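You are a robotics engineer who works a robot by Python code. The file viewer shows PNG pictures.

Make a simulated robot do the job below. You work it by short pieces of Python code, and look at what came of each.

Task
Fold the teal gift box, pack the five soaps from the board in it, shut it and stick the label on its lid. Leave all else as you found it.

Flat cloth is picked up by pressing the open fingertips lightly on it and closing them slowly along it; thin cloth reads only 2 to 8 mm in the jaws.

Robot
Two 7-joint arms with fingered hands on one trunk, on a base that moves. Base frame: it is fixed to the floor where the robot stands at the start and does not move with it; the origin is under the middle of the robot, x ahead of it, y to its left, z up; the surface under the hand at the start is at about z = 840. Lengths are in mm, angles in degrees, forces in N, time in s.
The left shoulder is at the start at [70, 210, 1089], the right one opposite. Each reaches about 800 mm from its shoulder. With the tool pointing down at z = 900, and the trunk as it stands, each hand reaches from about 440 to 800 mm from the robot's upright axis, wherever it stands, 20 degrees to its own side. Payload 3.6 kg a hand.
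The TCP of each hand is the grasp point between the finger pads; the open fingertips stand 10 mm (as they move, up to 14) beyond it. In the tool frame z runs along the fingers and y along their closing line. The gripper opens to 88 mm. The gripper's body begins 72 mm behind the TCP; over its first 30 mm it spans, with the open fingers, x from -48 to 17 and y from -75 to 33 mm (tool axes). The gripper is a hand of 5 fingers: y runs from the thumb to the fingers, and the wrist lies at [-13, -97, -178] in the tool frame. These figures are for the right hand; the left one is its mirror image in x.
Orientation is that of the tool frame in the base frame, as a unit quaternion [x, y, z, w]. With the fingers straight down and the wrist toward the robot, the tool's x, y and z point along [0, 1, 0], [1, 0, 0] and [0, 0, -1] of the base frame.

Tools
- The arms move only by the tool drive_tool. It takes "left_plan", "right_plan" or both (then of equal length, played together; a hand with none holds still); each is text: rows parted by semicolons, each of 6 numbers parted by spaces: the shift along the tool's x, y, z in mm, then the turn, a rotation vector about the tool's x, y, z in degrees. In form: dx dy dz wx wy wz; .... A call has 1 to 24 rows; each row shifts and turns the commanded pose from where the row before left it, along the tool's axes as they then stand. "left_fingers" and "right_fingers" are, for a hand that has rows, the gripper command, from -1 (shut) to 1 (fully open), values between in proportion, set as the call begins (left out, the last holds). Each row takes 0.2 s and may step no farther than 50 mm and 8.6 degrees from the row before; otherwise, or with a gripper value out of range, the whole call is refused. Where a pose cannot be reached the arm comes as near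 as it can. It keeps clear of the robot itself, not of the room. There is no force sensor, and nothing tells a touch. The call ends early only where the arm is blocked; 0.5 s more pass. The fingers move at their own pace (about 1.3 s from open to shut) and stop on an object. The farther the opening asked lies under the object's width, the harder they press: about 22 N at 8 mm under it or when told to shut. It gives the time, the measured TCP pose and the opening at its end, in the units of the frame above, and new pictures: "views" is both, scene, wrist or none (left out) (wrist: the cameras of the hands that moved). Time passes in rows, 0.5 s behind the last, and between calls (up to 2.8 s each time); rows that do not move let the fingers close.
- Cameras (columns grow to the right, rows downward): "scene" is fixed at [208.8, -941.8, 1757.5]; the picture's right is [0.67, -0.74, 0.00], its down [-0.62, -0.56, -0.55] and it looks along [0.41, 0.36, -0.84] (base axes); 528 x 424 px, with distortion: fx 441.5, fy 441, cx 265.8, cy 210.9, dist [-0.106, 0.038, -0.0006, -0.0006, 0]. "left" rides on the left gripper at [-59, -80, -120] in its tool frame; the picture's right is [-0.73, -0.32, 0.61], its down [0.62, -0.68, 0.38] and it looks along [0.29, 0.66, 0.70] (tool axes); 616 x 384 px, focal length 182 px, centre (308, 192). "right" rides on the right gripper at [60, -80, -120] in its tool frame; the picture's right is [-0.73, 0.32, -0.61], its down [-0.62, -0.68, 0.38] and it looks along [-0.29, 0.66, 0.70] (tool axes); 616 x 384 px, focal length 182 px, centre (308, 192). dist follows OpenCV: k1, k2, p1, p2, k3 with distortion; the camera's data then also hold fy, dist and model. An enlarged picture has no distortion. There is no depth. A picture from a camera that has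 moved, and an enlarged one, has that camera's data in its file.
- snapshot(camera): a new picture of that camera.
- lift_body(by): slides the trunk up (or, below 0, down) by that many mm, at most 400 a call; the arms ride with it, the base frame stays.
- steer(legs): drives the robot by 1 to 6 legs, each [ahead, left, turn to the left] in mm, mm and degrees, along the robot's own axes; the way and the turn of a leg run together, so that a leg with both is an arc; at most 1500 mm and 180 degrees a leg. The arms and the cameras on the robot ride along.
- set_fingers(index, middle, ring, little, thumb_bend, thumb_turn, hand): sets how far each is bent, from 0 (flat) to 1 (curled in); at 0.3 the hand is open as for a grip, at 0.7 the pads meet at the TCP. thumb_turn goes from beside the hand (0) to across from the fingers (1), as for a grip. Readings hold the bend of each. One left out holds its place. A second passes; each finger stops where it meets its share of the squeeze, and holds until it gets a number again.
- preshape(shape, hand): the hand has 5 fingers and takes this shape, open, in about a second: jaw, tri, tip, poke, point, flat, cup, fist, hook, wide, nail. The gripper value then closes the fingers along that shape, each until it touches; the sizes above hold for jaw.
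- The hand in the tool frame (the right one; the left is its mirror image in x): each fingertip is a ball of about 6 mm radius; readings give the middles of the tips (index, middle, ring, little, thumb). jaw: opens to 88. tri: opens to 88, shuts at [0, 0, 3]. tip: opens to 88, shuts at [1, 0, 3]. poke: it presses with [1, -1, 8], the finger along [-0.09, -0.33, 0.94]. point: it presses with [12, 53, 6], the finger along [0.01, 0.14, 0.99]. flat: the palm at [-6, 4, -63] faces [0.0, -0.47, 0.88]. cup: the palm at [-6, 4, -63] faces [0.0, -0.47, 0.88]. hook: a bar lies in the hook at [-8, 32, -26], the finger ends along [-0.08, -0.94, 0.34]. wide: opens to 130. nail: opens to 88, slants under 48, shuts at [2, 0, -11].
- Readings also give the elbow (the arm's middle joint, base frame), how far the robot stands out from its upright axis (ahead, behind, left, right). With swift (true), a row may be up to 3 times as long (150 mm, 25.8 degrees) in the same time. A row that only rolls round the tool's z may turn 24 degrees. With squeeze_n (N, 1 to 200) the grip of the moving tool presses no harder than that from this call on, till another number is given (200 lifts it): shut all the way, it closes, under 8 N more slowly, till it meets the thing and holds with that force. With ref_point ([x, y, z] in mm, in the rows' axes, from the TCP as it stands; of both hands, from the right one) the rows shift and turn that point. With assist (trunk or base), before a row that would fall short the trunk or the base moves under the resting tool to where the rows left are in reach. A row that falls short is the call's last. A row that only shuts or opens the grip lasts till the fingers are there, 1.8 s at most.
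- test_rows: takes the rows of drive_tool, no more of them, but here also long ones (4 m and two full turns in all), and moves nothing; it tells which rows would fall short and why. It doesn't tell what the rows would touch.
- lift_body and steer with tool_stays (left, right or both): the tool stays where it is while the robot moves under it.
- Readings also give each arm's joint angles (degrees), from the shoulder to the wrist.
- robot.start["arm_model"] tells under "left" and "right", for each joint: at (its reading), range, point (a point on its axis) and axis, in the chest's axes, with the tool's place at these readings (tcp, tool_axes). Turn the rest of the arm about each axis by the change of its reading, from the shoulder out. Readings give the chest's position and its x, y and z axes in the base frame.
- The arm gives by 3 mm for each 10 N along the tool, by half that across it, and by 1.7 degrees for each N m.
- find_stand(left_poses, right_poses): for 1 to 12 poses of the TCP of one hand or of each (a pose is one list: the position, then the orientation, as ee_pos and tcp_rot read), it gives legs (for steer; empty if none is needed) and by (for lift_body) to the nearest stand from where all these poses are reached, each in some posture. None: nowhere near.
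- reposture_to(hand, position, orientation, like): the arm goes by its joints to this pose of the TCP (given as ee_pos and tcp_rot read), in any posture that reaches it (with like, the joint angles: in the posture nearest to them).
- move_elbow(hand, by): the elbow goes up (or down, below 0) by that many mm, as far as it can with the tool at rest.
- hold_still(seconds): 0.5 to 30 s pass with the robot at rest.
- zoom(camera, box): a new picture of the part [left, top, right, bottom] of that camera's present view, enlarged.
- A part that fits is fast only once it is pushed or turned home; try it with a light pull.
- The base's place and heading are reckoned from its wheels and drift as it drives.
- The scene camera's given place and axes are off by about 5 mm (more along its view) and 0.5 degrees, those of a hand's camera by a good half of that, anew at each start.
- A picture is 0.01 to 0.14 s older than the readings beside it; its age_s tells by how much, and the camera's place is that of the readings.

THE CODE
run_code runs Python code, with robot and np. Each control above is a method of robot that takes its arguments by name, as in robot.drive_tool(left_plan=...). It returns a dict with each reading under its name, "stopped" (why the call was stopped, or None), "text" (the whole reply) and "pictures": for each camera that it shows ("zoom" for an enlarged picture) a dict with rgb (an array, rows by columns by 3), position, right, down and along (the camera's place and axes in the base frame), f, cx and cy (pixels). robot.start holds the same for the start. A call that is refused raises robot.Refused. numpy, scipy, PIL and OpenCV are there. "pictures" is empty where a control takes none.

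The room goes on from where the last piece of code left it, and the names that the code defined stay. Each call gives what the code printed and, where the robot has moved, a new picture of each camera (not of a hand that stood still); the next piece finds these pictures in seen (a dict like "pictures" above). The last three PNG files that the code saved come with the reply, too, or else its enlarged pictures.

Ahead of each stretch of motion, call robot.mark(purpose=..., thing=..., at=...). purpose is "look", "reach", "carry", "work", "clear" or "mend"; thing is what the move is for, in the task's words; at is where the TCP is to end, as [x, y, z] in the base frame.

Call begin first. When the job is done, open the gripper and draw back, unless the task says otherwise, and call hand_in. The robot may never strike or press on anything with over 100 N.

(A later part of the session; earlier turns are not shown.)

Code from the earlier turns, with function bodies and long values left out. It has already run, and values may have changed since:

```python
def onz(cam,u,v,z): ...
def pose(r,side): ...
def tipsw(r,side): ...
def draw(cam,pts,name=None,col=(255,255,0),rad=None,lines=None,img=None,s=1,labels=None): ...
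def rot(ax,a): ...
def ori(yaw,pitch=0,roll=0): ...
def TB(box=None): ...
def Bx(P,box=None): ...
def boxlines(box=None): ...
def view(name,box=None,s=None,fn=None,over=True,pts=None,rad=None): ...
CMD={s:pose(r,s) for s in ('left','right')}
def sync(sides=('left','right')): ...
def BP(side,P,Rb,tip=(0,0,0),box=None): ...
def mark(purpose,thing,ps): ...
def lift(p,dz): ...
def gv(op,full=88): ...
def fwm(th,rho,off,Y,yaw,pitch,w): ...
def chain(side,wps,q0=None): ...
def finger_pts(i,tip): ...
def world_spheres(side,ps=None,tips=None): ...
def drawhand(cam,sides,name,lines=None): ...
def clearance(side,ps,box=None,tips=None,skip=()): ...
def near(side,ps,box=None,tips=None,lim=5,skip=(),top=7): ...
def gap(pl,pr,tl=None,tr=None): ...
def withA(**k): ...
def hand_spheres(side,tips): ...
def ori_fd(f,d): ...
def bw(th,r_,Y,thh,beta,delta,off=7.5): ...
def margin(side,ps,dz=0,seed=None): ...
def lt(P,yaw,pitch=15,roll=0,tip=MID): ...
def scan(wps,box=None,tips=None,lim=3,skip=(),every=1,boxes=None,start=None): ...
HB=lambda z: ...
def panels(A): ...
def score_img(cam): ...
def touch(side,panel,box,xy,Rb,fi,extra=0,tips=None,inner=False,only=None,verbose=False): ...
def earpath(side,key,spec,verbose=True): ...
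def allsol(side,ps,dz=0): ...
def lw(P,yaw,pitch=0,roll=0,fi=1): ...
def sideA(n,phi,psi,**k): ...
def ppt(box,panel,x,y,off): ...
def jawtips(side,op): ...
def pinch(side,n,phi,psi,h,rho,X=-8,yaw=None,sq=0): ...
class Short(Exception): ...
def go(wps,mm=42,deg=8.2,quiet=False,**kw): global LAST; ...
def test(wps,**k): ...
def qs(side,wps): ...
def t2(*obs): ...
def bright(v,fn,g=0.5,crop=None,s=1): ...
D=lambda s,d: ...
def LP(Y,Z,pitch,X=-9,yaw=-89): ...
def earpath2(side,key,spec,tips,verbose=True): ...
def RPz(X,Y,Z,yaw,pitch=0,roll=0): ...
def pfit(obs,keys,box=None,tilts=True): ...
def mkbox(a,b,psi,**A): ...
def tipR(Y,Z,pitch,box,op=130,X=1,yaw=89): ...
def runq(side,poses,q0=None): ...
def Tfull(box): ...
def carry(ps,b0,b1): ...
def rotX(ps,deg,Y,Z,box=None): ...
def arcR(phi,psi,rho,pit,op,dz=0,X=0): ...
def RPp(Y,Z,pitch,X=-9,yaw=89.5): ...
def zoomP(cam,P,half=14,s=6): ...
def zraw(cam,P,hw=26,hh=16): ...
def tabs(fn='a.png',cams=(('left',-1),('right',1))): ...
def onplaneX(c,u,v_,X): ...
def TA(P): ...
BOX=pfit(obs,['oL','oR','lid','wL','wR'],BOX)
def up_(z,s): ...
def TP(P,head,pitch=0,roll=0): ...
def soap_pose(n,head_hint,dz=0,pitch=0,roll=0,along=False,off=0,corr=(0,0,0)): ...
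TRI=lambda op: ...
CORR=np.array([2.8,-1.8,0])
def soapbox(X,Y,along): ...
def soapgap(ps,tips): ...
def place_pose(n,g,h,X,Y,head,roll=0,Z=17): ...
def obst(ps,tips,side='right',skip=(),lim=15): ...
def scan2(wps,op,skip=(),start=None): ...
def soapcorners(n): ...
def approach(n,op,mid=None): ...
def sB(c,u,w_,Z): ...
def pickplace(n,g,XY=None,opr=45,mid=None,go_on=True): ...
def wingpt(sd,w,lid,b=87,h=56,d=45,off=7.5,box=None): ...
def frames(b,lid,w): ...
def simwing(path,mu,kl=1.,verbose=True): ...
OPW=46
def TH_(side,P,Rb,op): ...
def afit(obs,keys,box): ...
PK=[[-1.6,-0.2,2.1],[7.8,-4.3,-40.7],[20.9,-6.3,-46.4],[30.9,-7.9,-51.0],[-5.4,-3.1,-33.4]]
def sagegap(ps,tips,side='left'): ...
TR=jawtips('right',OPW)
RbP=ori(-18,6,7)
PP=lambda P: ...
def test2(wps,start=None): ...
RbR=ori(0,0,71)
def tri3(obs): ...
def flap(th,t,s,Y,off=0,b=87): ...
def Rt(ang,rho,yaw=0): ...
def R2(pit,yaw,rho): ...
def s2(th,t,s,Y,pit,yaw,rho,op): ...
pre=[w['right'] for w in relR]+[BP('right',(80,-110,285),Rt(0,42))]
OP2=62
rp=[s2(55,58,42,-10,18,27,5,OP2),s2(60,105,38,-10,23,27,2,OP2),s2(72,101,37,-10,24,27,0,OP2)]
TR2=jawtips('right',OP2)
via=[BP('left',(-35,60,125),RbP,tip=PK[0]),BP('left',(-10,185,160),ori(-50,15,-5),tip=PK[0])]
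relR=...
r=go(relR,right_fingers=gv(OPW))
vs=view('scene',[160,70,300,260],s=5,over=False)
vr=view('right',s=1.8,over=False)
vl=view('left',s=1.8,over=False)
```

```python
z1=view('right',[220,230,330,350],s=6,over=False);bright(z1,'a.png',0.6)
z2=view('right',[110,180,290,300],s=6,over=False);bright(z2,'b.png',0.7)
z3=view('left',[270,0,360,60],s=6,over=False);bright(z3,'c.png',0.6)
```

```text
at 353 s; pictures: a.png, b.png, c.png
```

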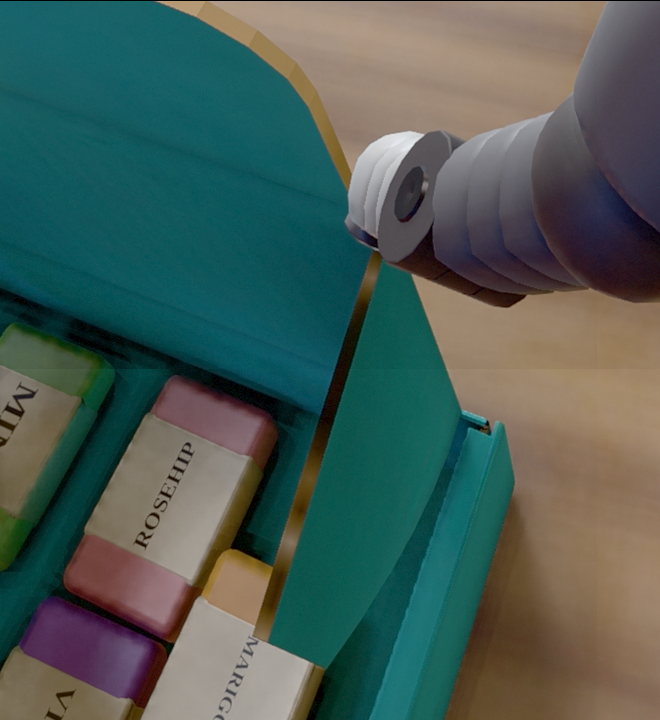

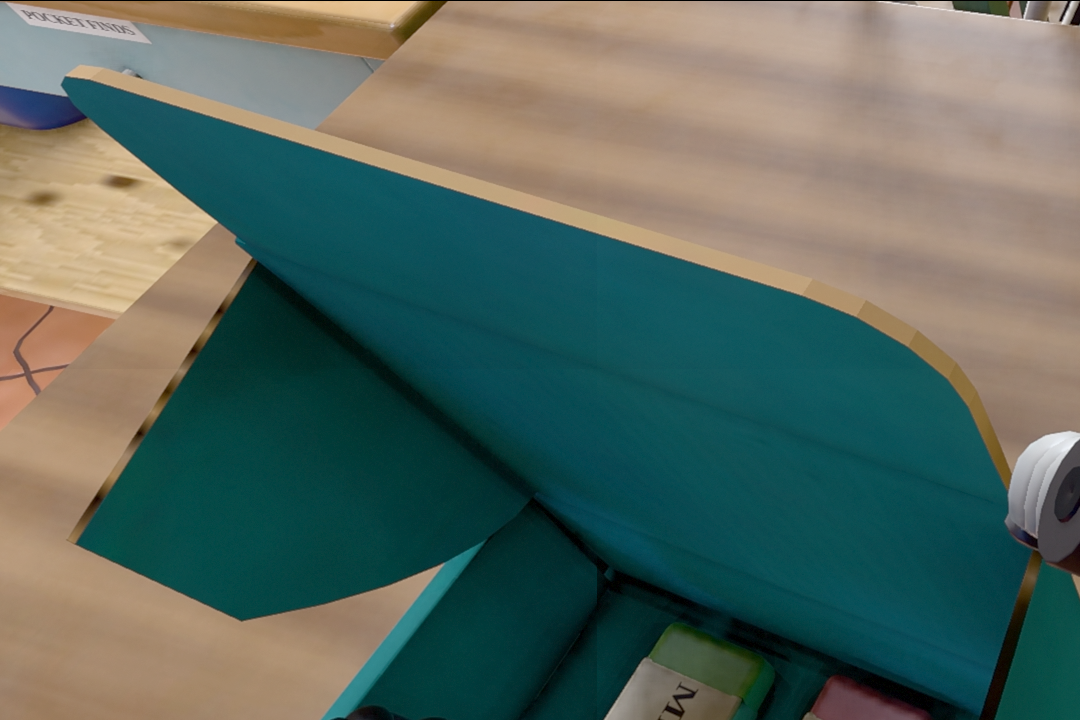

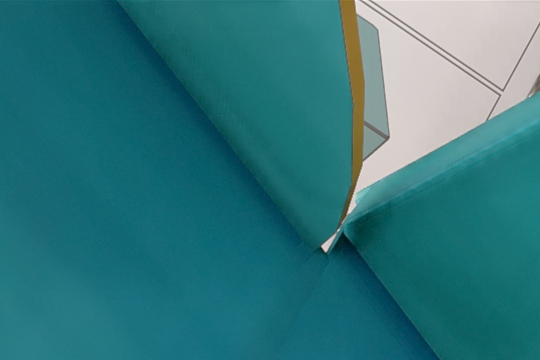

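```python
oZ=lambda c,u,w_,Z:Bx(onz(c,u,w_,839.8+Z)).round(1)
print('wR outer: near hinge',oZ(z1,384,258,209),'tip top',oZ(z1,269,641,189),'tip low',oZ(z1,325,668,138),'hinge low',oZ(z1,463,412,76),'wall inner top',oZ(z1,468,430,75),oZ(z1,372,715,75))
print('wL inner: hinge',oZ(z2,258,262,209),'tip',oZ(z2,76,545,189),oZ(z2,242,620,138))
print('flap top inner edge',oZ(z2,805,296,280),oZ(z2,300,141,280),oZ(z2,100,85,280))
obs=[(z1,269,641,'wR',260,-163,1.5),(z1,325,668,'wR',208,-163,1.5),(z2,258,262,'wL',281,102,-1.5),(z2,76,545,'wL',260,163,-1.5),(z2,242,620,'wL',208,163,-1.5),(z2,805,296,'t',352,-72,-1.5),(vs,209,255,'wL',260,163,0),(vs,223,337,'wL',208,163,0),(vs,330,185,'wL',281,102,0)]
b1=afit(obs,['lid','wL','wR','t'],withA(b=88))
```

```text
wR outer: near hinge [  67.6 -102.8  209. ] tip top [  10.8 -104.5  189. ] tip low [  11.9 -104.5  138. ] hinge low [  75.8 -103.9   76. ] wall inner top [  72.3 -106.6   75. ] [   9.1 -106.4   75. ]
wL inner: hinge [ 72.2 104.7 209. ] tip [ 11.3 102.4 189. ] [ 12.9 101.6 138. ]
flap top inner edge [ 70.2 -72.9 280. ] [ 70.8  29.8 280. ] [ 70.  79. 280.]
res mm [0.7 1.7 4.3 1.6 1.  0.6 2.8 3.6 1.6]
{'lid': np.float64(3.8), 'wL': np.float64(86.0), 'wR': np.float64(89.9), 't': np.float64(-2.4)}
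at 353 s; pictures: none, as the robot has not moved
```

```python
BOX['A'].update(b=88,lid=3.6,wL=91,wR=89.5,t=0);sync(['right'])
FP=lambda th,t,a,b=88:BP('right',flap(th,t,50,-79,b=b)[0],Rt(a,42),tip=(0,0,2))
g=FP(1.5,0,0);print(Bx(g[0]))
mark('reach','front flap of the lid',g)
LAST=robot.preshape(shape='tri',hand='right')
r=go([dict(right=g,mm=25),dict(right=g)],right_fingers=gv(34))
r=go([dict(right=g,n=1)],right_fingers=-1,squeeze_n=22)
z1=view('right',[200,150,400,330],s=5,over=False);bright(z1,'a.png',0.7)
arc=[dict(right=FP(*a)) for a in [(2,8,11),(1.5,18,21),(0,32,32),(-1.5,48,44,87.5),(-3,64,56,87),(-4,80,67,87),(-5,95,77,87)]]
print(test(arc))
```

```text
[ 70.9  -80.34 266.63]
right t 354.9 tcpB [ 72.  -78.7 269.5] ypr [ 0.4  0.4 41.8] err [1.1 1.6 2.9] 0.4deg open 35.2 
  q [108.1, 49.1, -114.2, 111.4, 58.9, -30.4, 104.2] elbowB [-176. -451.  457.] bend [0.55, 0.54, 0.95, 0.96, 0.53, 1.0] 
  tips [[6.9, 22.1, 3.1], [-6.9, 23.3, 3.0], [-20.9, -5.9, -45.7], [-31.2, -6.3, -52.3], [-0.5, -25.1, 1.3]] 
  tipsB [[94.1, -71.5, 271.9], [95.3, -81.8, 262.8], [66.0, -124.8, 289.6], [65.7, -136.9, 287.6], [46.9, -78.3, 268.1]]
right t 357.4 tcpB [ 72.  -78.6 269.1] ypr [ 0.4  0.5 41.9] err [1.1 1.7 2.5] 0.4deg open 0.2 
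  q [108.0, 49.2, -114.2, 111.5, 58.7, -30.5, 104.4] elbowB [-176. -451.  457.] bend [0.71, 0.71, 1.0, 1.0, 0.69, 1.0] 
  tips [[7.1, 4.0, 2.7], [-6.8, 4.1, 2.6], [-20.6, -5.7, -52.3], [-30.8, -5.9, -57.3], [0.6, -6.4, 2.5]] 
  tipsB [[75.9, -71.5, 271.9], [76.1, -82.0, 262.6], [66.1, -128.9, 294.2], [65.9, -139.8, 291.1], [65.6, -76.5, 267.6]]
right 14 rows: every row is in reach
True
at 357 s; pictures: scene, right, a.png
```

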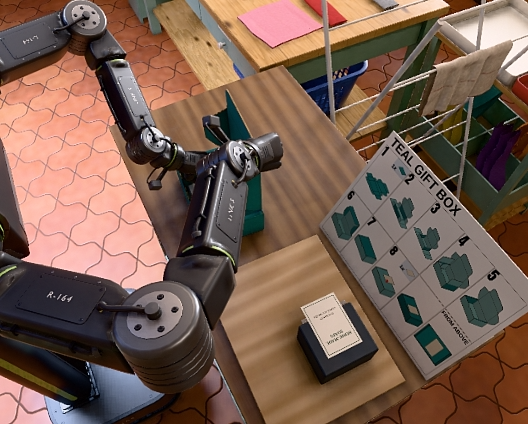

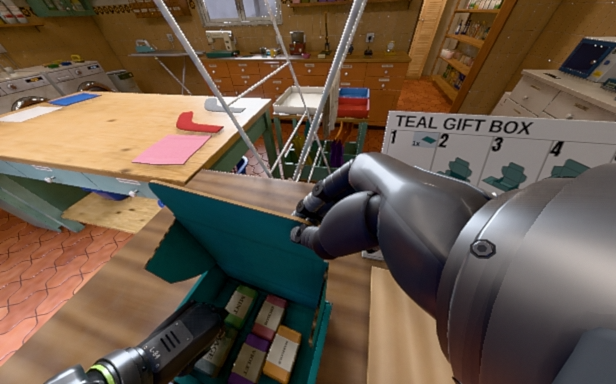

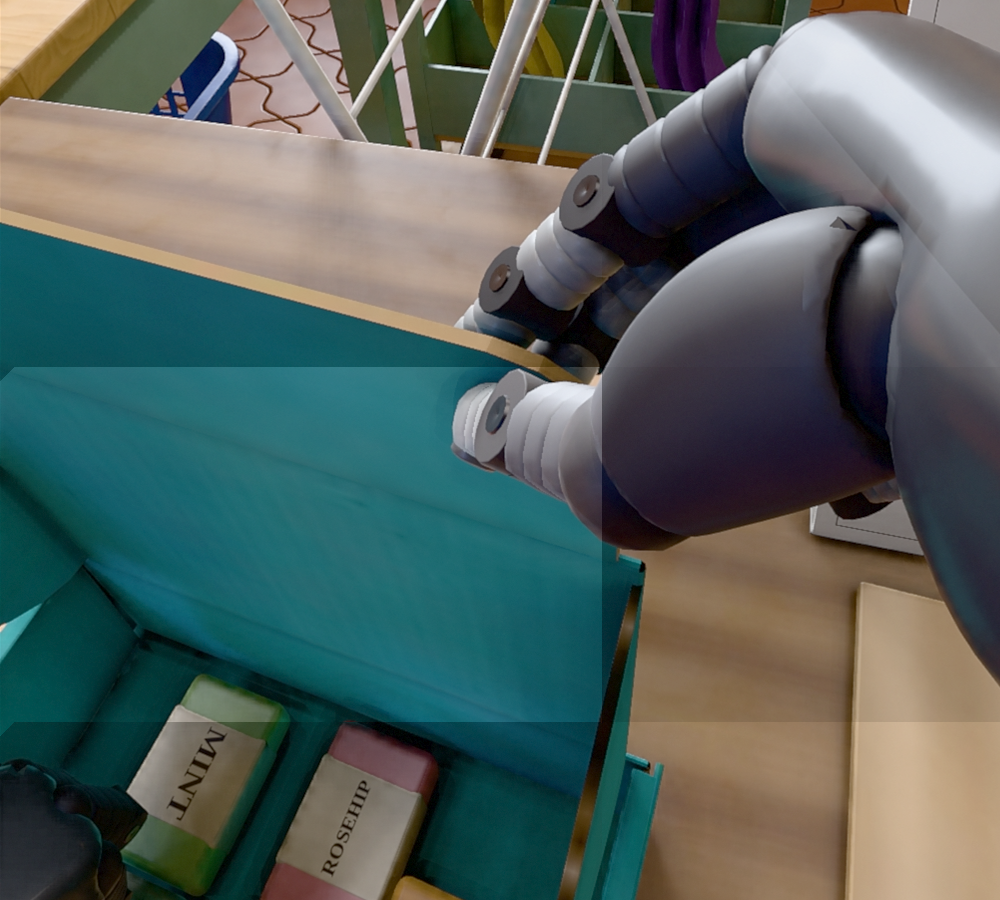

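```python
mark('work','front flap of the lid',arc[-1]['right'])
r=go(arc[:4])
vs=view('scene',[160,70,300,260],s=5,over=False);draw(vs,None,'a.png',lines=[l-CORR for l in boxlines(flap(-1.5,48,0,0,b=87.5)[1])],rad=6)
vr=view('right',s=1.8,over=False);draw(vr,tipsw(r,'right'),'c.png',lines=boxlines(flap(-1.5,48,0,0,b=87.5)[1]),rad=6)
```

```text
right t 359.8 tcpB [ 40.8 -79.5 259.8] ypr [32.5 53.1 28.4] err [-2.3  0.8  9.2] 0.7deg open 0.2 
  q [73.5, 56.7, -96.8, 125.9, -30.6, -45.6, 134.0] elbowB [-203. -478.  343.] bend [0.65, 0.7, 1.0, 1.0, 0.7, 1.0] 
  tips [[4.9, 9.3, 3.6], [-6.8, 4.1, 2.6], [-22.5, -2.3, -55.6], [-30.9, -3.8, -58.9], [3.8, -1.0, -0.1]] 
  tipsB [[46.9, -73.4, 266.8], [48.3, -82.8, 258.1], [20.8, -133.5, 276.8], [21.9, -141.9, 273.5], [38.2, -76.7, 261.0]]
at 360 s; pictures: scene, right, a.png, c.png
```

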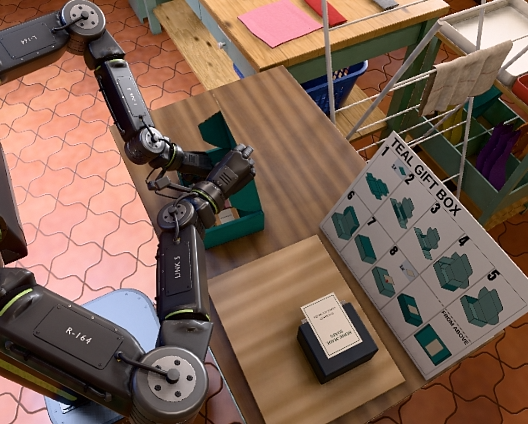

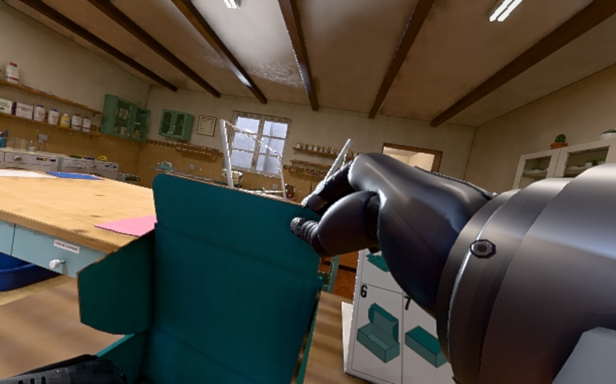

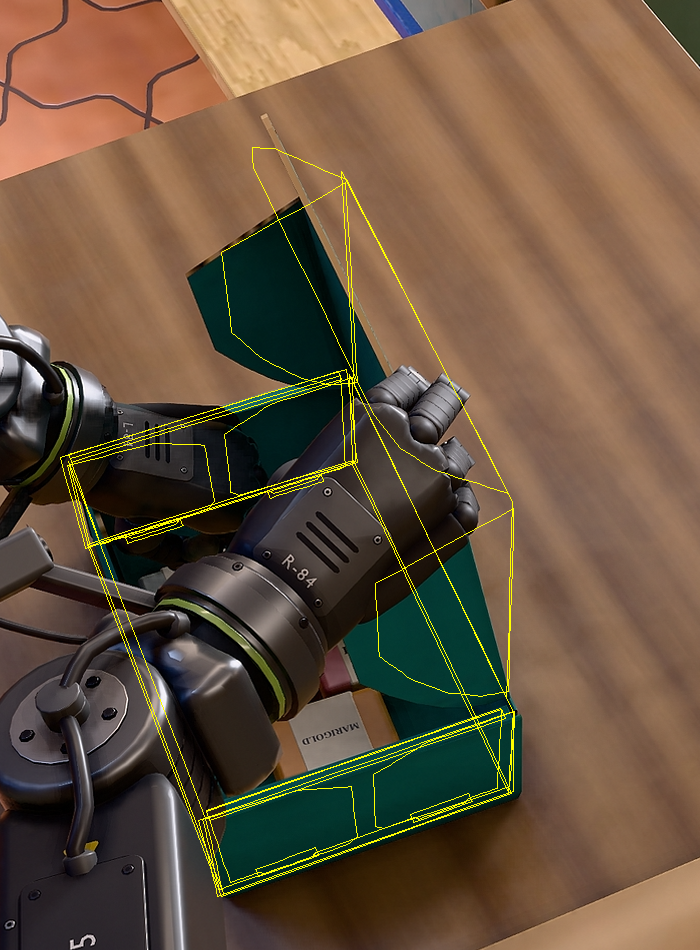

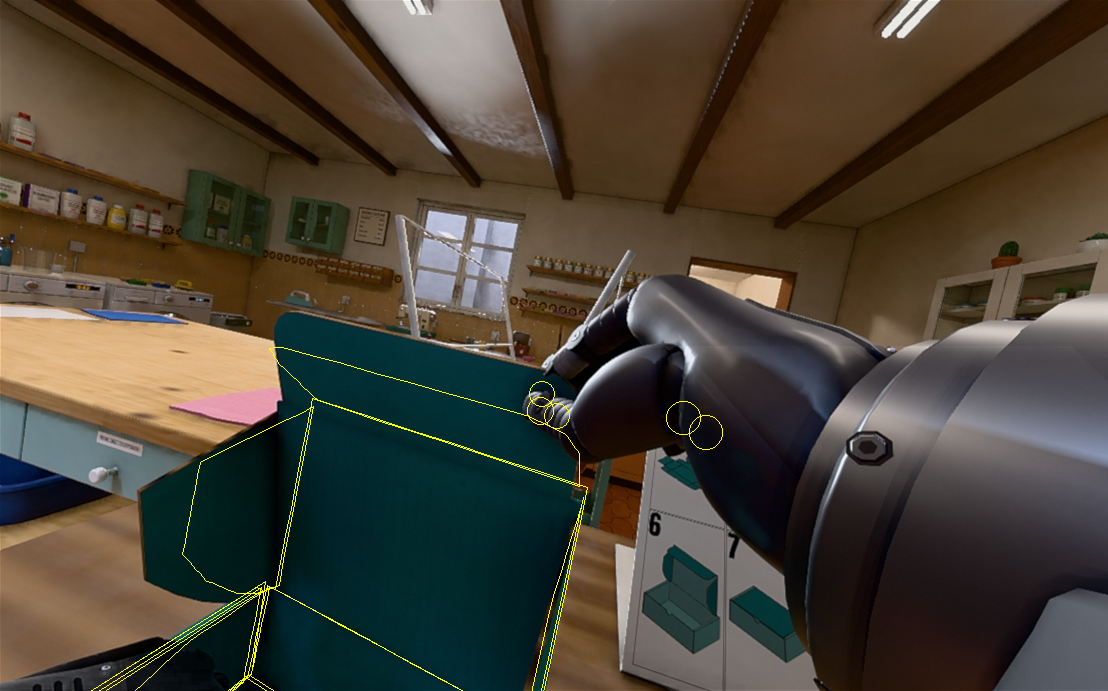

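```python
z1=view('right',[70,160,340,340],s=4,over=False);bright(z1,'a.png',0.55)
z2=view('scene',[190,85,260,155],s=6,over=False);bright(z2,'b.png',0.6)
obs=[(vs,301,198,'wL',281,102,0),(vs,187,274,'wL',260,163,0),(vs,213,351,'wL',208,163,0),(vs,265,116,'t',352,78,0),(vr,140,490,'wL',260,163,0),(vr,145,580,'wL',208,163,0),(vr,290,312,'t',352,74,0),(vr,586,493,'lid',287.5,-102,0)]
b1=afit(obs,['lid','wL','t'],withA(b=88))
b1=afit(obs,['b','lid','wL','t'],withA(b=88))
```

```text
res mm [1.3 2.3 3.6 4.6 1.6 1.4 8.2 9. ]
{'lid': np.float64(9.5), 'wL': np.float64(86.7), 't': np.float64(8.7)}
res mm [1.4 2.2 3.3 4.4 2.2 1.  8.1 8.5]
{'b': np.float64(89.8), 'lid': np.float64(6.7), 'wL': np.float64(88.3), 't': np.float64(9.9)}
at 360 s; pictures: a.png, b.png
```

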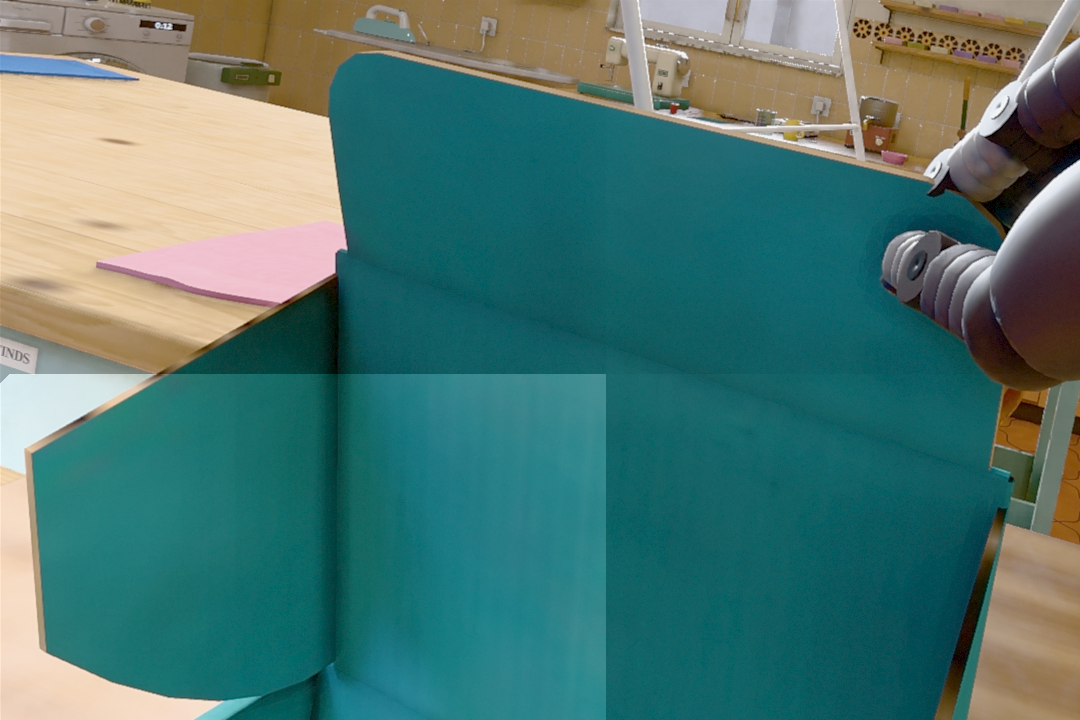

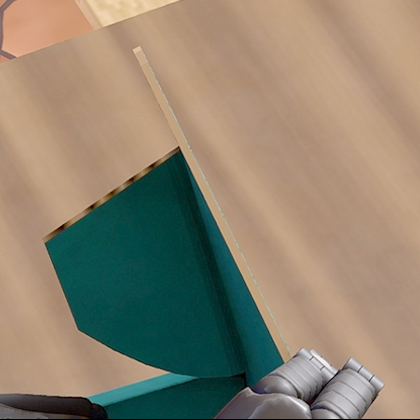

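```python
p=FP(-1,55,52,87.5);print(Bx(p[0])-Bx(CMD['right'][0]))
r=go([dict(right=p,n=3)])
vs=view('scene',[160,70,300,260],s=5,over=False);draw(vs,None,'a.png',lines=[l-CORR for l in boxlines(flap(-1,55,0,0,b=87.5)[1])],rad=6)
z1=view('right',[70,160,340,340],s=4,over=False);bright(z1,'b.png',0.55)
```

```text
[-5.57 -0.   -5.16]
right t 361.0 tcpB [ 33.4 -79.2 255.3] ypr [35.7 60.5 24.1] err [-4.1  1.1  9.8] 0.7deg open 0.2 
  q [67.7, 56.2, -95.5, 125.1, -45.1, -48.3, 137.0] elbowB [-207. -478.  326.] bend [0.64, 0.7, 1.0, 1.0, 0.72, 1.0] 
  tips [[4.9, 9.2, 4.8], [-6.0, 4.4, 4.2], [-22.5, -2.3, -55.6], [-30.9, -3.8, -58.9], [3.9, 0.4, 0.1]] 
  tipsB [[39.2, -72.4, 262.5], [41.7, -80.8, 254.5], [11.2, -133.2, 269.3], [12.8, -141.6, 266.1], [31.6, -76.2, 257.2]]
at 361 s; pictures: scene, right, a.png, b.png
```

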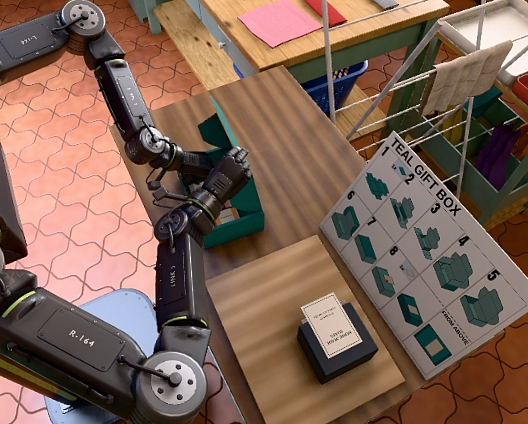

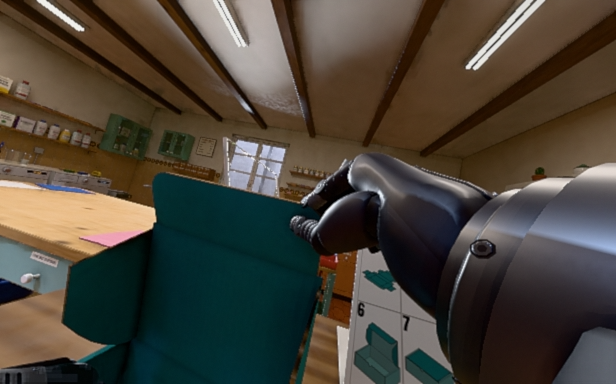

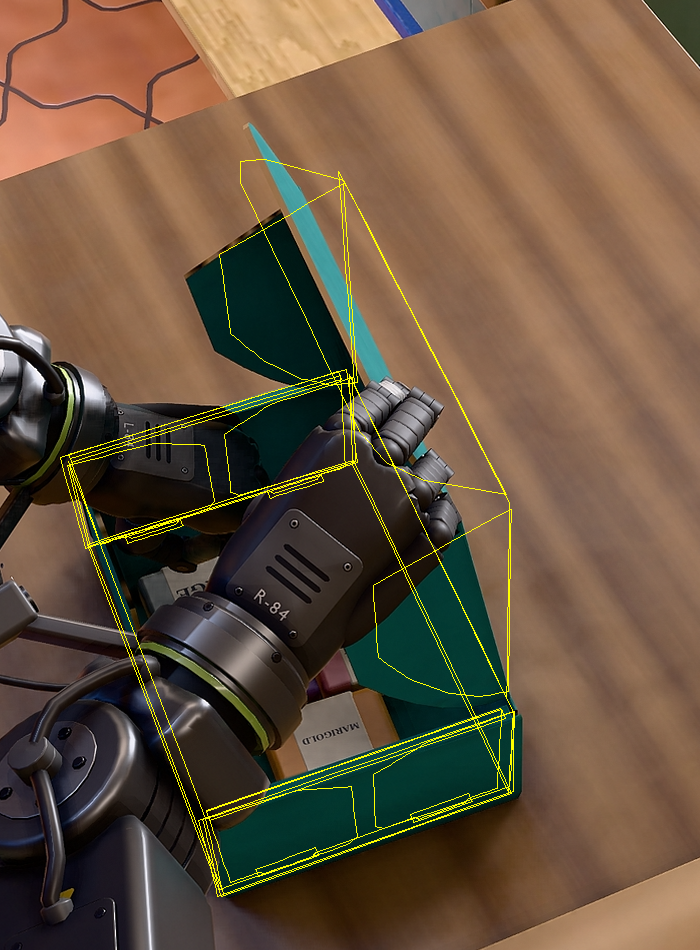

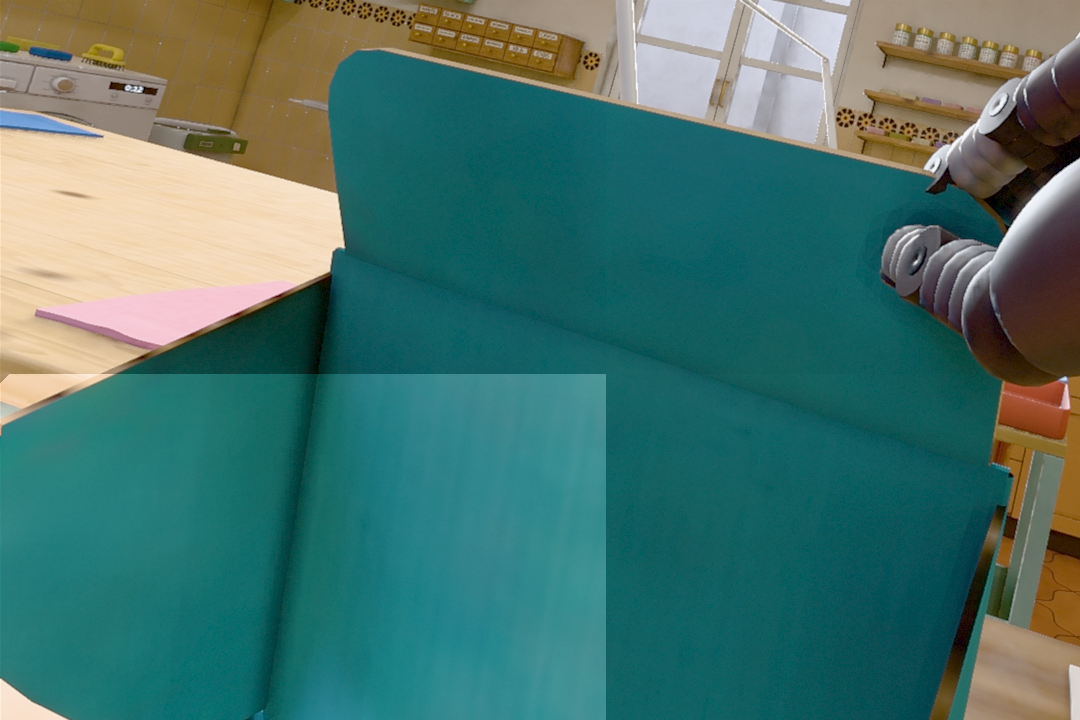

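```python
p=FP(0,58,66,87.5);print(Bx(p[0])-Bx(CMD['right'][0]))
r=go([dict(right=p,n=3)])
vs=view('scene',[160,70,300,260],s=5,over=False);draw(vs,None,'a.png',lines=[l-CORR for l in boxlines(flap(0,58,0,0,b=87.5)[1])],rad=6)
z1=view('right',[70,160,340,340],s=4,over=False);bright(z1,'b.png',0.55)
```

```text
[-4.64  0.   -3.18]
right t 362.2 tcpB [ 30.7 -78.7 250.2] ypr [39.9 72.2 15.5] err [-2.1  1.6  7.9] 0.7deg open 0.2 
  q [62.7, 54.3, -96.8, 120.2, -67.5, -53.8, 143.6] elbowB [-206. -471.  303.] bend [0.64, 0.7, 1.0, 1.0, 0.72, 1.0] 
  tips [[4.9, 9.2, 4.8], [-6.0, 4.4, 4.2], [-22.5, -2.3, -55.6], [-30.9, -3.8, -58.9], [3.9, 0.4, 0.1]] 
  tipsB [[34.6, -71.9, 258.5], [39.0, -80.3, 251.4], [6.0, -132.8, 258.4], [8.3, -141.2, 255.8], [28.5, -75.8, 251.6]]
at 362 s; pictures: scene, right, a.png, b.png
```

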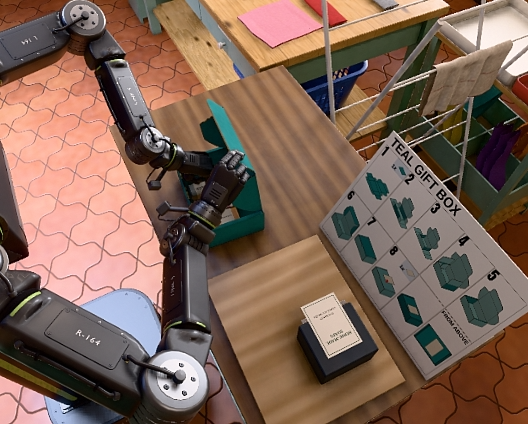

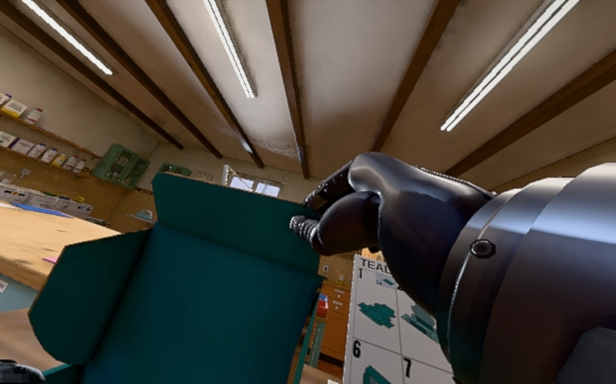

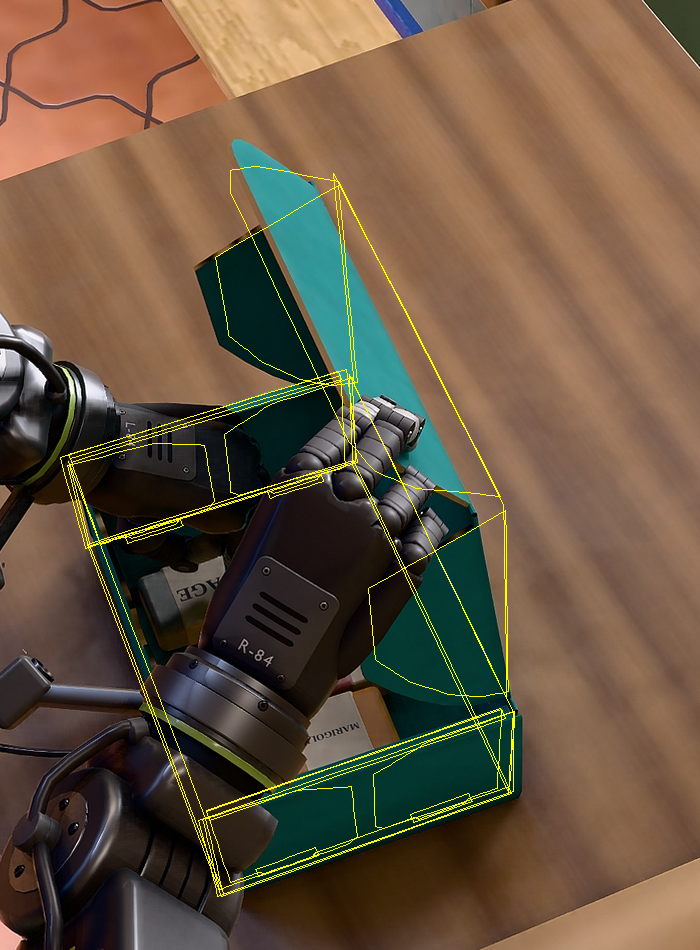

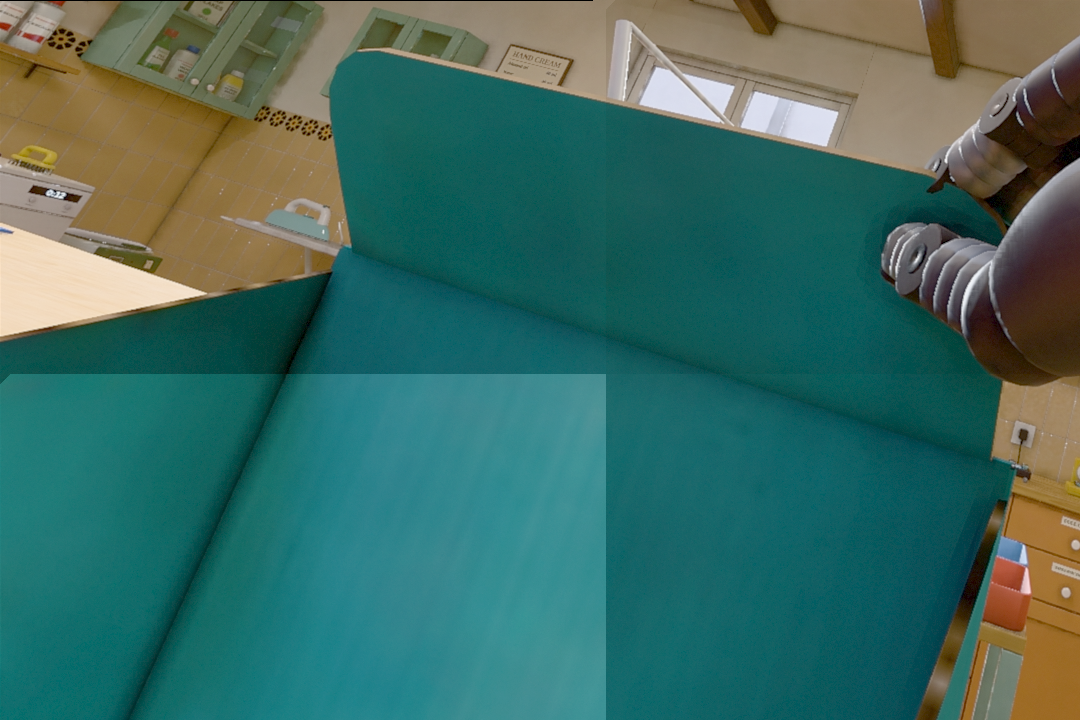

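```python
obs=[(vs,195,268,'wL',260,163,0),(vs,218,344,'wL',208,163,0),(vs,311,183,'lid',287.5,99,0),(vs,476,512,'lid',287.5,-102,0),(vs,233,150,'t',352,74,0),(z1,340,249,'lid',287.5,102,-1.5),(z1,385,52,'t',352,72,-1.5),(z1,1005,462,'lid',287.5,-102,-1.5),(z1,331,273,'wL',281,102,-1.5)]
b1=afit(obs,['lid','wL','t'],withA(b=87.5,t=30))
def Tflap(bx): return TB(bx)@panels(bx['A'])['t'][0]
def H(ps): T=np.eye(4);T[:3,:3]=ps[1];T[:3,3]=ps[0];return T
meas=pose(r,'right');Trel=np.linalg.inv(Tflap(b1))@H((meas[0],CMD['right'][1]));print('tcp on flap',Trel[:3,3].round(1))
def FC(th,t,dz=-4.5,b=87):
    T=Tflap(flap(th,t,0,0,b=b)[1])@Trel;return (T[:3,3]+[0,0,dz],T[:3,:3])
seq=[(2,46),(-3,60),(-8,72),(-13,83),(-17,92)]
ps=[FC(*a) for a in seq];print(*runq('right',ps))
for p,a in zip(ps,seq): print(a,Bx(p[0]).round(),near('right',p,flap(*a,0,0)[1],None,lim=6),gap(CMD['left'],p,PK,None),obst(p,LAST['right_fingertips'],lim=40))
test([dict(right=p) for p in ps])
```

```text
res mm [1.3 0.7 1.7 1.  4.2 2.2 4.1 4.9 3.1]
{'lid': np.float64(8.0), 'wL': np.float64(89.5), 't': np.float64(31.4)}
tcp on flap [335.3 -78.7   5.4]
[[  60.   51.  -98.  112.  -83.  -59.  149.]
 [  59.   47.  -99.  104.  -93.  -65.  153.]
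 [  58.   44.  -99.   96. -100.  -70.  156.]
 [  58.   40.  -99.   87. -106.  -75.  159.]
 [  57.   37. -100.   79. -109.  -79.  161.]] 0.017450010188284182
(2, 46) [ 34. -79. 239.] indextip/t -6, middletip/t -6, thumbtip/t -0, index2/t 0, middle2/t 5 (90, 'camera', 'camera') {}
(-3, 60) [ 42. -79. 233.] indextip/t -6, middletip/t -6, index2/t -0, thumbtip/t 0, middle2/t 5 (85, 'camera', 'camera') {}
(-8, 72) [ 52. -79. 226.] indextip/t -6, middletip/t -6, index2/t -1, thumbtip/t 1, middle2/t 5, thumb1/wR 5, thumb0/wR 6 (89, 'camera', 'camera') {}
(-13, 83) [ 63. -79. 219.] indextip/t -6, middletip/t -6, index2/t -1, thumb0/wR -0, thumb1/wR 0, thumbtip/t 1, middle2/t 4 (100, 'camera', 'camera') {'board': (38, 'wrist')}
(-17, 92) [ 72. -79. 213.] thumb0/wR -7, indextip/t -6, middletip/t -6, thumb1/wR -5, camera/sR -3, camera/oR -2, index2/t -1 (114, 'camera', 'camera') {'board': (22, 'wrist')}
right 7 rows: every row is in reach
at 362 s; pictures: scene
```

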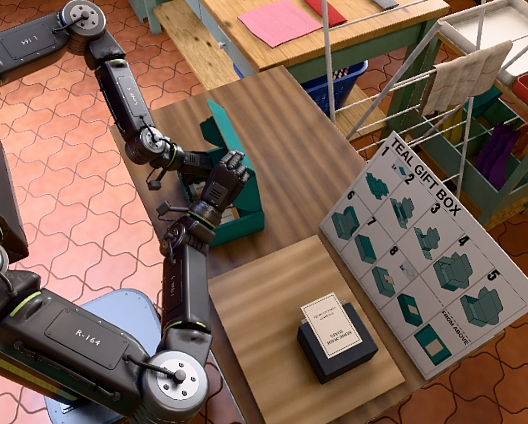

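```python
w=[dict(right=FC(*a,dz=d)) for a,d in [((2,46),-6),((-3,60),-5),((-7,70),-4.5),((-10.5,78),-4.5)]]
mark('work','front flap of the lid',w[-1]['right'])
r=go(w)
bx=flap(-10.5,78,0,0)[1]
vs=view('scene',[160,70,300,260],s=5,over=False);draw(vs,None,'a.png',lines=[l-CORR for l in boxlines(bx)],rad=6)
vr=view('right',s=1.8,over=False);draw(vr,tipsw(r,'right'),'c.png',lines=boxlines(bx),rad=6)
```

```text
right t 364.1 tcpB [ 56.7 -78.7 228. ] ypr [42.1 95.4 -4.7] err [-0.8  0.   5.3] 0.7deg open 0.2 
  q [56.5, 42.3, -97.1, 92.1, -104.8, -71.1, 157.2] elbowB [-186. -423.  262.] bend [0.65, 0.7, 1.0, 1.0, 0.72, 1.0] 
  tips [[5.3, 9.6, 3.9], [-6.0, 4.4, 4.2], [-22.5, -2.3, -55.6], [-30.9, -3.8, -58.9], [3.9, 0.4, 0.1]] 
  tipsB [[54.9, -72.2, 237.5], [63.3, -80.3, 233.2], [31.3, -132.8, 222.3], [34.7, -141.2, 221.2], [54.2, -75.8, 228.1]]
at 364 s; pictures: scene, right, a.png, c.png
```

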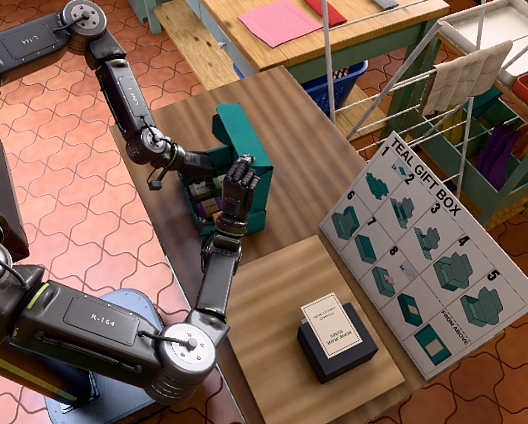

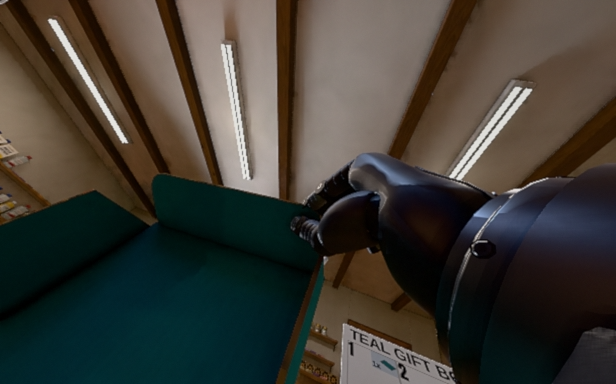

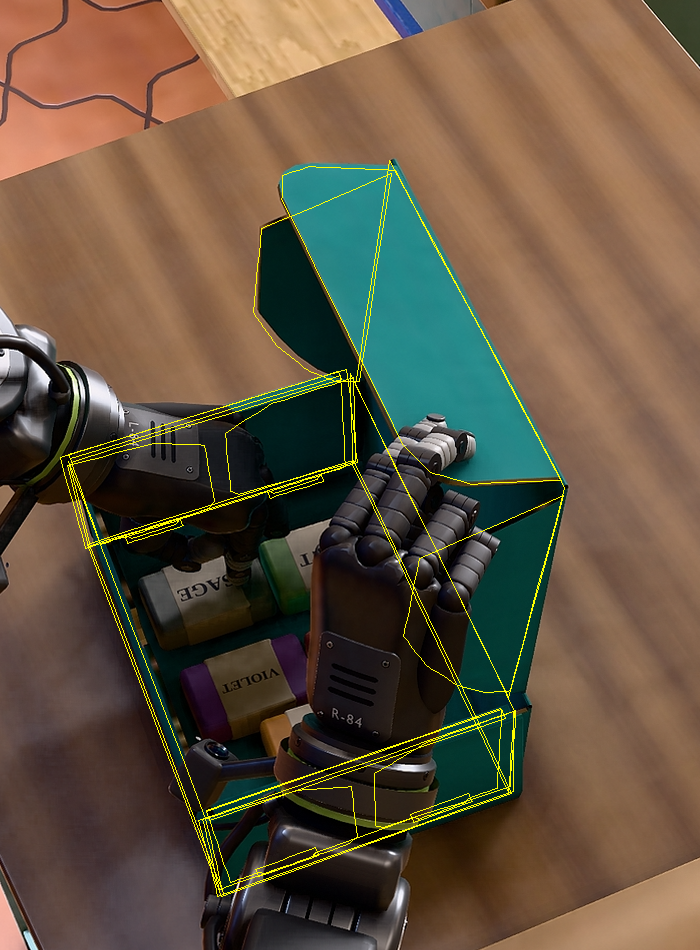

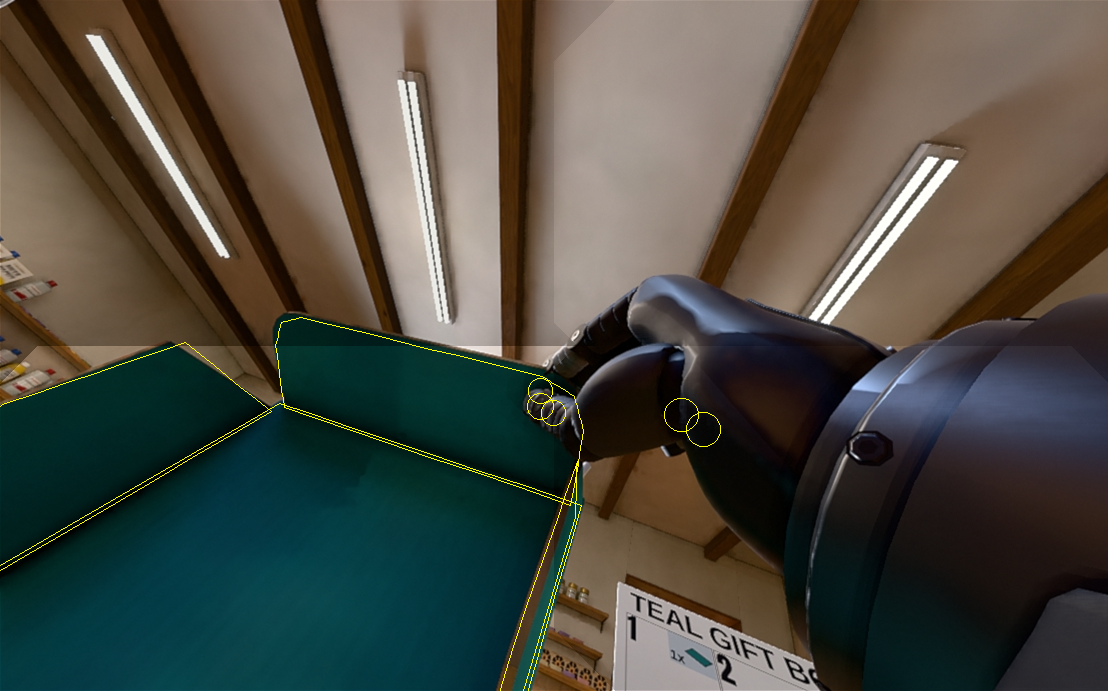

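```python
RbB=ori(-50,0,-20);PB=lambda P,Rb=None:BP('left',P,RbB if Rb is None else Rb,tip=PK[0])
T24=TRI(24)
def s2(th,t,s,Y,pit,yaw,rho,op,off=7.5):
    P,bx=flap(th,t,s,Y,off);return BP('right',P,R2(pit,yaw,rho),tip=TRI(op)[4]),bx
e1=BP('right',flap(-5,55,48,-80)[0],Rt(76,42),tip=(0,0,2));e2=BP('right',flap(-1,36,54,-82)[0],Rt(58,42),tip=(0,0,2))
e3=BP('right',(38,-80,292),Rt(36,42));e4=BP('right',(78,-35,300),R2(12,6,40));e5=s2(0,33,50,-12,0,10,38,24,off=19)[0]
hl=CMD['left']
wx=[dict(right=e1),dict(right=e2,left=lift(hl,25)),dict(right=e3,left=PP((-32,52,112))),dict(right=e4,left=PB((-32,140,135),ori(-34,3,-6))),dict(right=e5,left=PB((45,185,115)))]
bxr=flap(0,33,0,0)[1]
print(near('right',e1,flap(-5,50,0,0)[1],T24,lim=6))
scan(wx[1:],box=bxr,tips=dict(left=PK,right=T24),lim=6,skip=('base',),start=dict(left=hl,right=e1));test2(wx)
print(*runq('left',[w['left'] for w in wx[1:]]+[PB((85,15,62))]));print(*runq('right',[w['right'] for w in wx]))
for a in [(55,58,42,-10,18,27,5),(58,80,40,-10,21,27,2),(60,105,38,-10,23,27,0),(66,105,37,-10,24,27,0),(72,101,37,-10,24,27,0)]:
    p,b=s2(*a,62);print(a[:2],near('right',p,b,TRI(62),lim=10))
```

```text
indextip/t 2
 row 1 left: thumb0/f 2, thumb1/f 4 | right: indextip/t 2
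 row 2 left: thumb0/f 6 | right: indextip/t 5
16 rows: every row is in reach
[[  88.   29. -124.  111.   22.  -56.   92.]
 [  97.   33. -123.  122.   29.  -60.   89.]
 [ 119.   46. -146.  116.   61.  -14.   51.]
 [  87.   43. -109.   69.  139.  -52.  -46.]
 [  80.   17. -110.   54.  138.  -42.  -38.]] 0.14276649938693708
[[  59.   51.  -94.  110.  -82.  -55.  150.]
 [  64.   56.  -91.  121.  -53.  -46.  139.]
 [  80.   58.  -93.  129.   -6.  -44.  123.]
 [ 103.   44. -105.  110.   48.  -34.  102.]
 [ 106.   35. -112.   98.   77.  -28.   84.]] 0.08614800372584376
(55, 58) thumbtip/t -1
(58, 80) thumbtip/t -1, indextip/lid 4, ring2/lid 7, ring2/t 7, ring1/lid 8, middletip/lid 9, ring1/t 9
(60, 105) thumbtip/t -1, ring2/lid -0, ringtip/lid -0, ring2/t 1, ringtip/t 1, indextip/lid 3, ring1/lid 7
(66, 105) thumbtip/t -1, indextip/lid 0, ring2/lid 1, ringtip/lid 1, ring2/t 2, ringtip/t 2, middletip/lid 6
(72, 101) indextip/lid -5, thumbtip/t -1, middletip/lid 0, ring2/lid 0, ringtip/lid 0, thumbtip/f 2, ring2/t 2
at 364 s; pictures: scene
```

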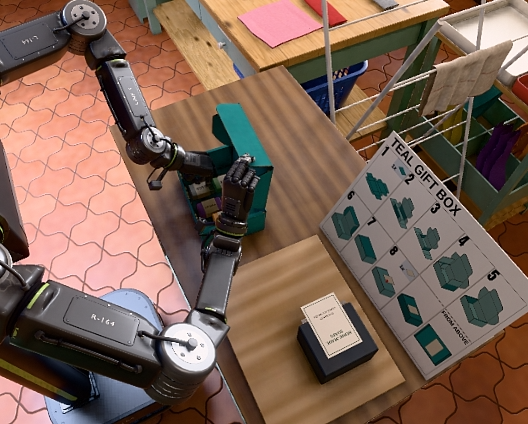

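```python
def s2(th,t,s,Y,pit,yaw,rho,op,off=7.5,b=87):
    P,bx=flap(th,t,s,Y,off,b=b);return BP('right',P,R2(pit,yaw,rho),tip=jawtips('right',op)[4]),bx
e5=s2(0,33,52,-12,0,10,38,88,off=22)[0];e4=BP('right',(80,-40,302),R2(12,6,40))
wx=[dict(right=e1),dict(right=e2,left=lift(hl,25)),dict(right=e3,left=PP((-32,52,108))),dict(right=e4,left=PB((-38,135,122),ori(-32,-8,-2))),dict(right=e5,left=PB((45,185,115)))]
scan(wx[1:],box=bxr,tips=dict(left=PK,right=T24),lim=6,skip=('base',),start=dict(left=hl,right=e1));print(near('right',e5,bxr,jawtips('right',88),lim=20))
Q,e=runq('left',[w['left'] for w in wx[1:]]);print(Q,e)
if test2(wx) and e<1:
    mark('clear','front flap of the lid',e5)
    r=go(wx,right_fingers=gv(24),squeeze_n=200)
    vs=view('scene',[160,70,300,260],s=5,over=False);draw(vs,None,'a.png',lines=[l-CORR for l in boxlines(bxr)],rad=6)
    vr=view('right',s=1.8,over=False);draw(vr,tipsw(r,'right'),'c.png',lines=boxlines(bxr),rad=6)
    vl=view('left',s=1.8,over=False);draw(vl,None,'b.png',lines=boxlines(bxr),rad=6)
```

```text
row 1 left: thumb0/f 2, thumb1/f 4 | right: indextip/t 2
 row 2 left: thumb0/f 6 | right: indextip/t 5
thumbtip/t 13
[[  88.   29. -124.  111.   22.  -56.   92.]
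 [  97.   33. -123.  122.   29.  -60.   90.]
 [ 116.   41. -141.  114.   74.  -27.   43.]
 [  87.   43. -110.   69.  140.  -51.  -46.]] 0.2662837896571659
17 rows: every row is in reach
left t 368.9 tcpB [ 48.5 185.9 116.6] ypr [-50.3  -0.2 -19.8] err [ 1.7 -0.4  0.2] 0.5deg open 0.1 
  q [83.4, 45.0, -101.3, 71.6, 131.2, -53.4, -41.2] elbowB [-229.  380.  363.] bend [0.71, 0.93, 0.95, 0.96, 1.0, 1.0] 
  tips [[-2.1, -0.3, 3.0], [8.3, -2.8, -39.0], [21.4, -6.0, -45.4], [31.4, -7.1, -52.1], [-4.8, -3.0, -33.7]] 
  tipsB [[46.0, 184.2, 114.5], [63.0, 201.4, 150.5], [72.1, 213.1, 152.1], [80.4, 221.3, 155.0], [52.0, 192.5, 149.9]]
right t 368.9 tcpB [120.1  -2.8 274.8] ypr [10.3  0.3 37.7] err [3.3 1.5 2.9] 0.4deg open 24.3 
  q [105.3, 32.3, -110.1, 90.3, 85.7, -29.1, 73.9] elbowB [-129. -373.  460.] bend [0.59, 0.59, 0.95, 0.96, 0.59, 1.0] 
  tips [[6.8, 17.5, 4.1], [-7.3, 18.2, 2.3], [-20.8, -6.3, -46.9], [-30.7, -6.9, -52.4], [-0.3, -17.7, 1.5]] 
  tipsB [[135.9, 8.1, 275.8], [138.8, -3.9, 268.6], [121.7, -48.3, 299.2], [123.1, -59.4, 297.5], [102.5, -5.2, 273.4]]
at 369 s; pictures: scene, right, left, a.png, c.png, b.png
```

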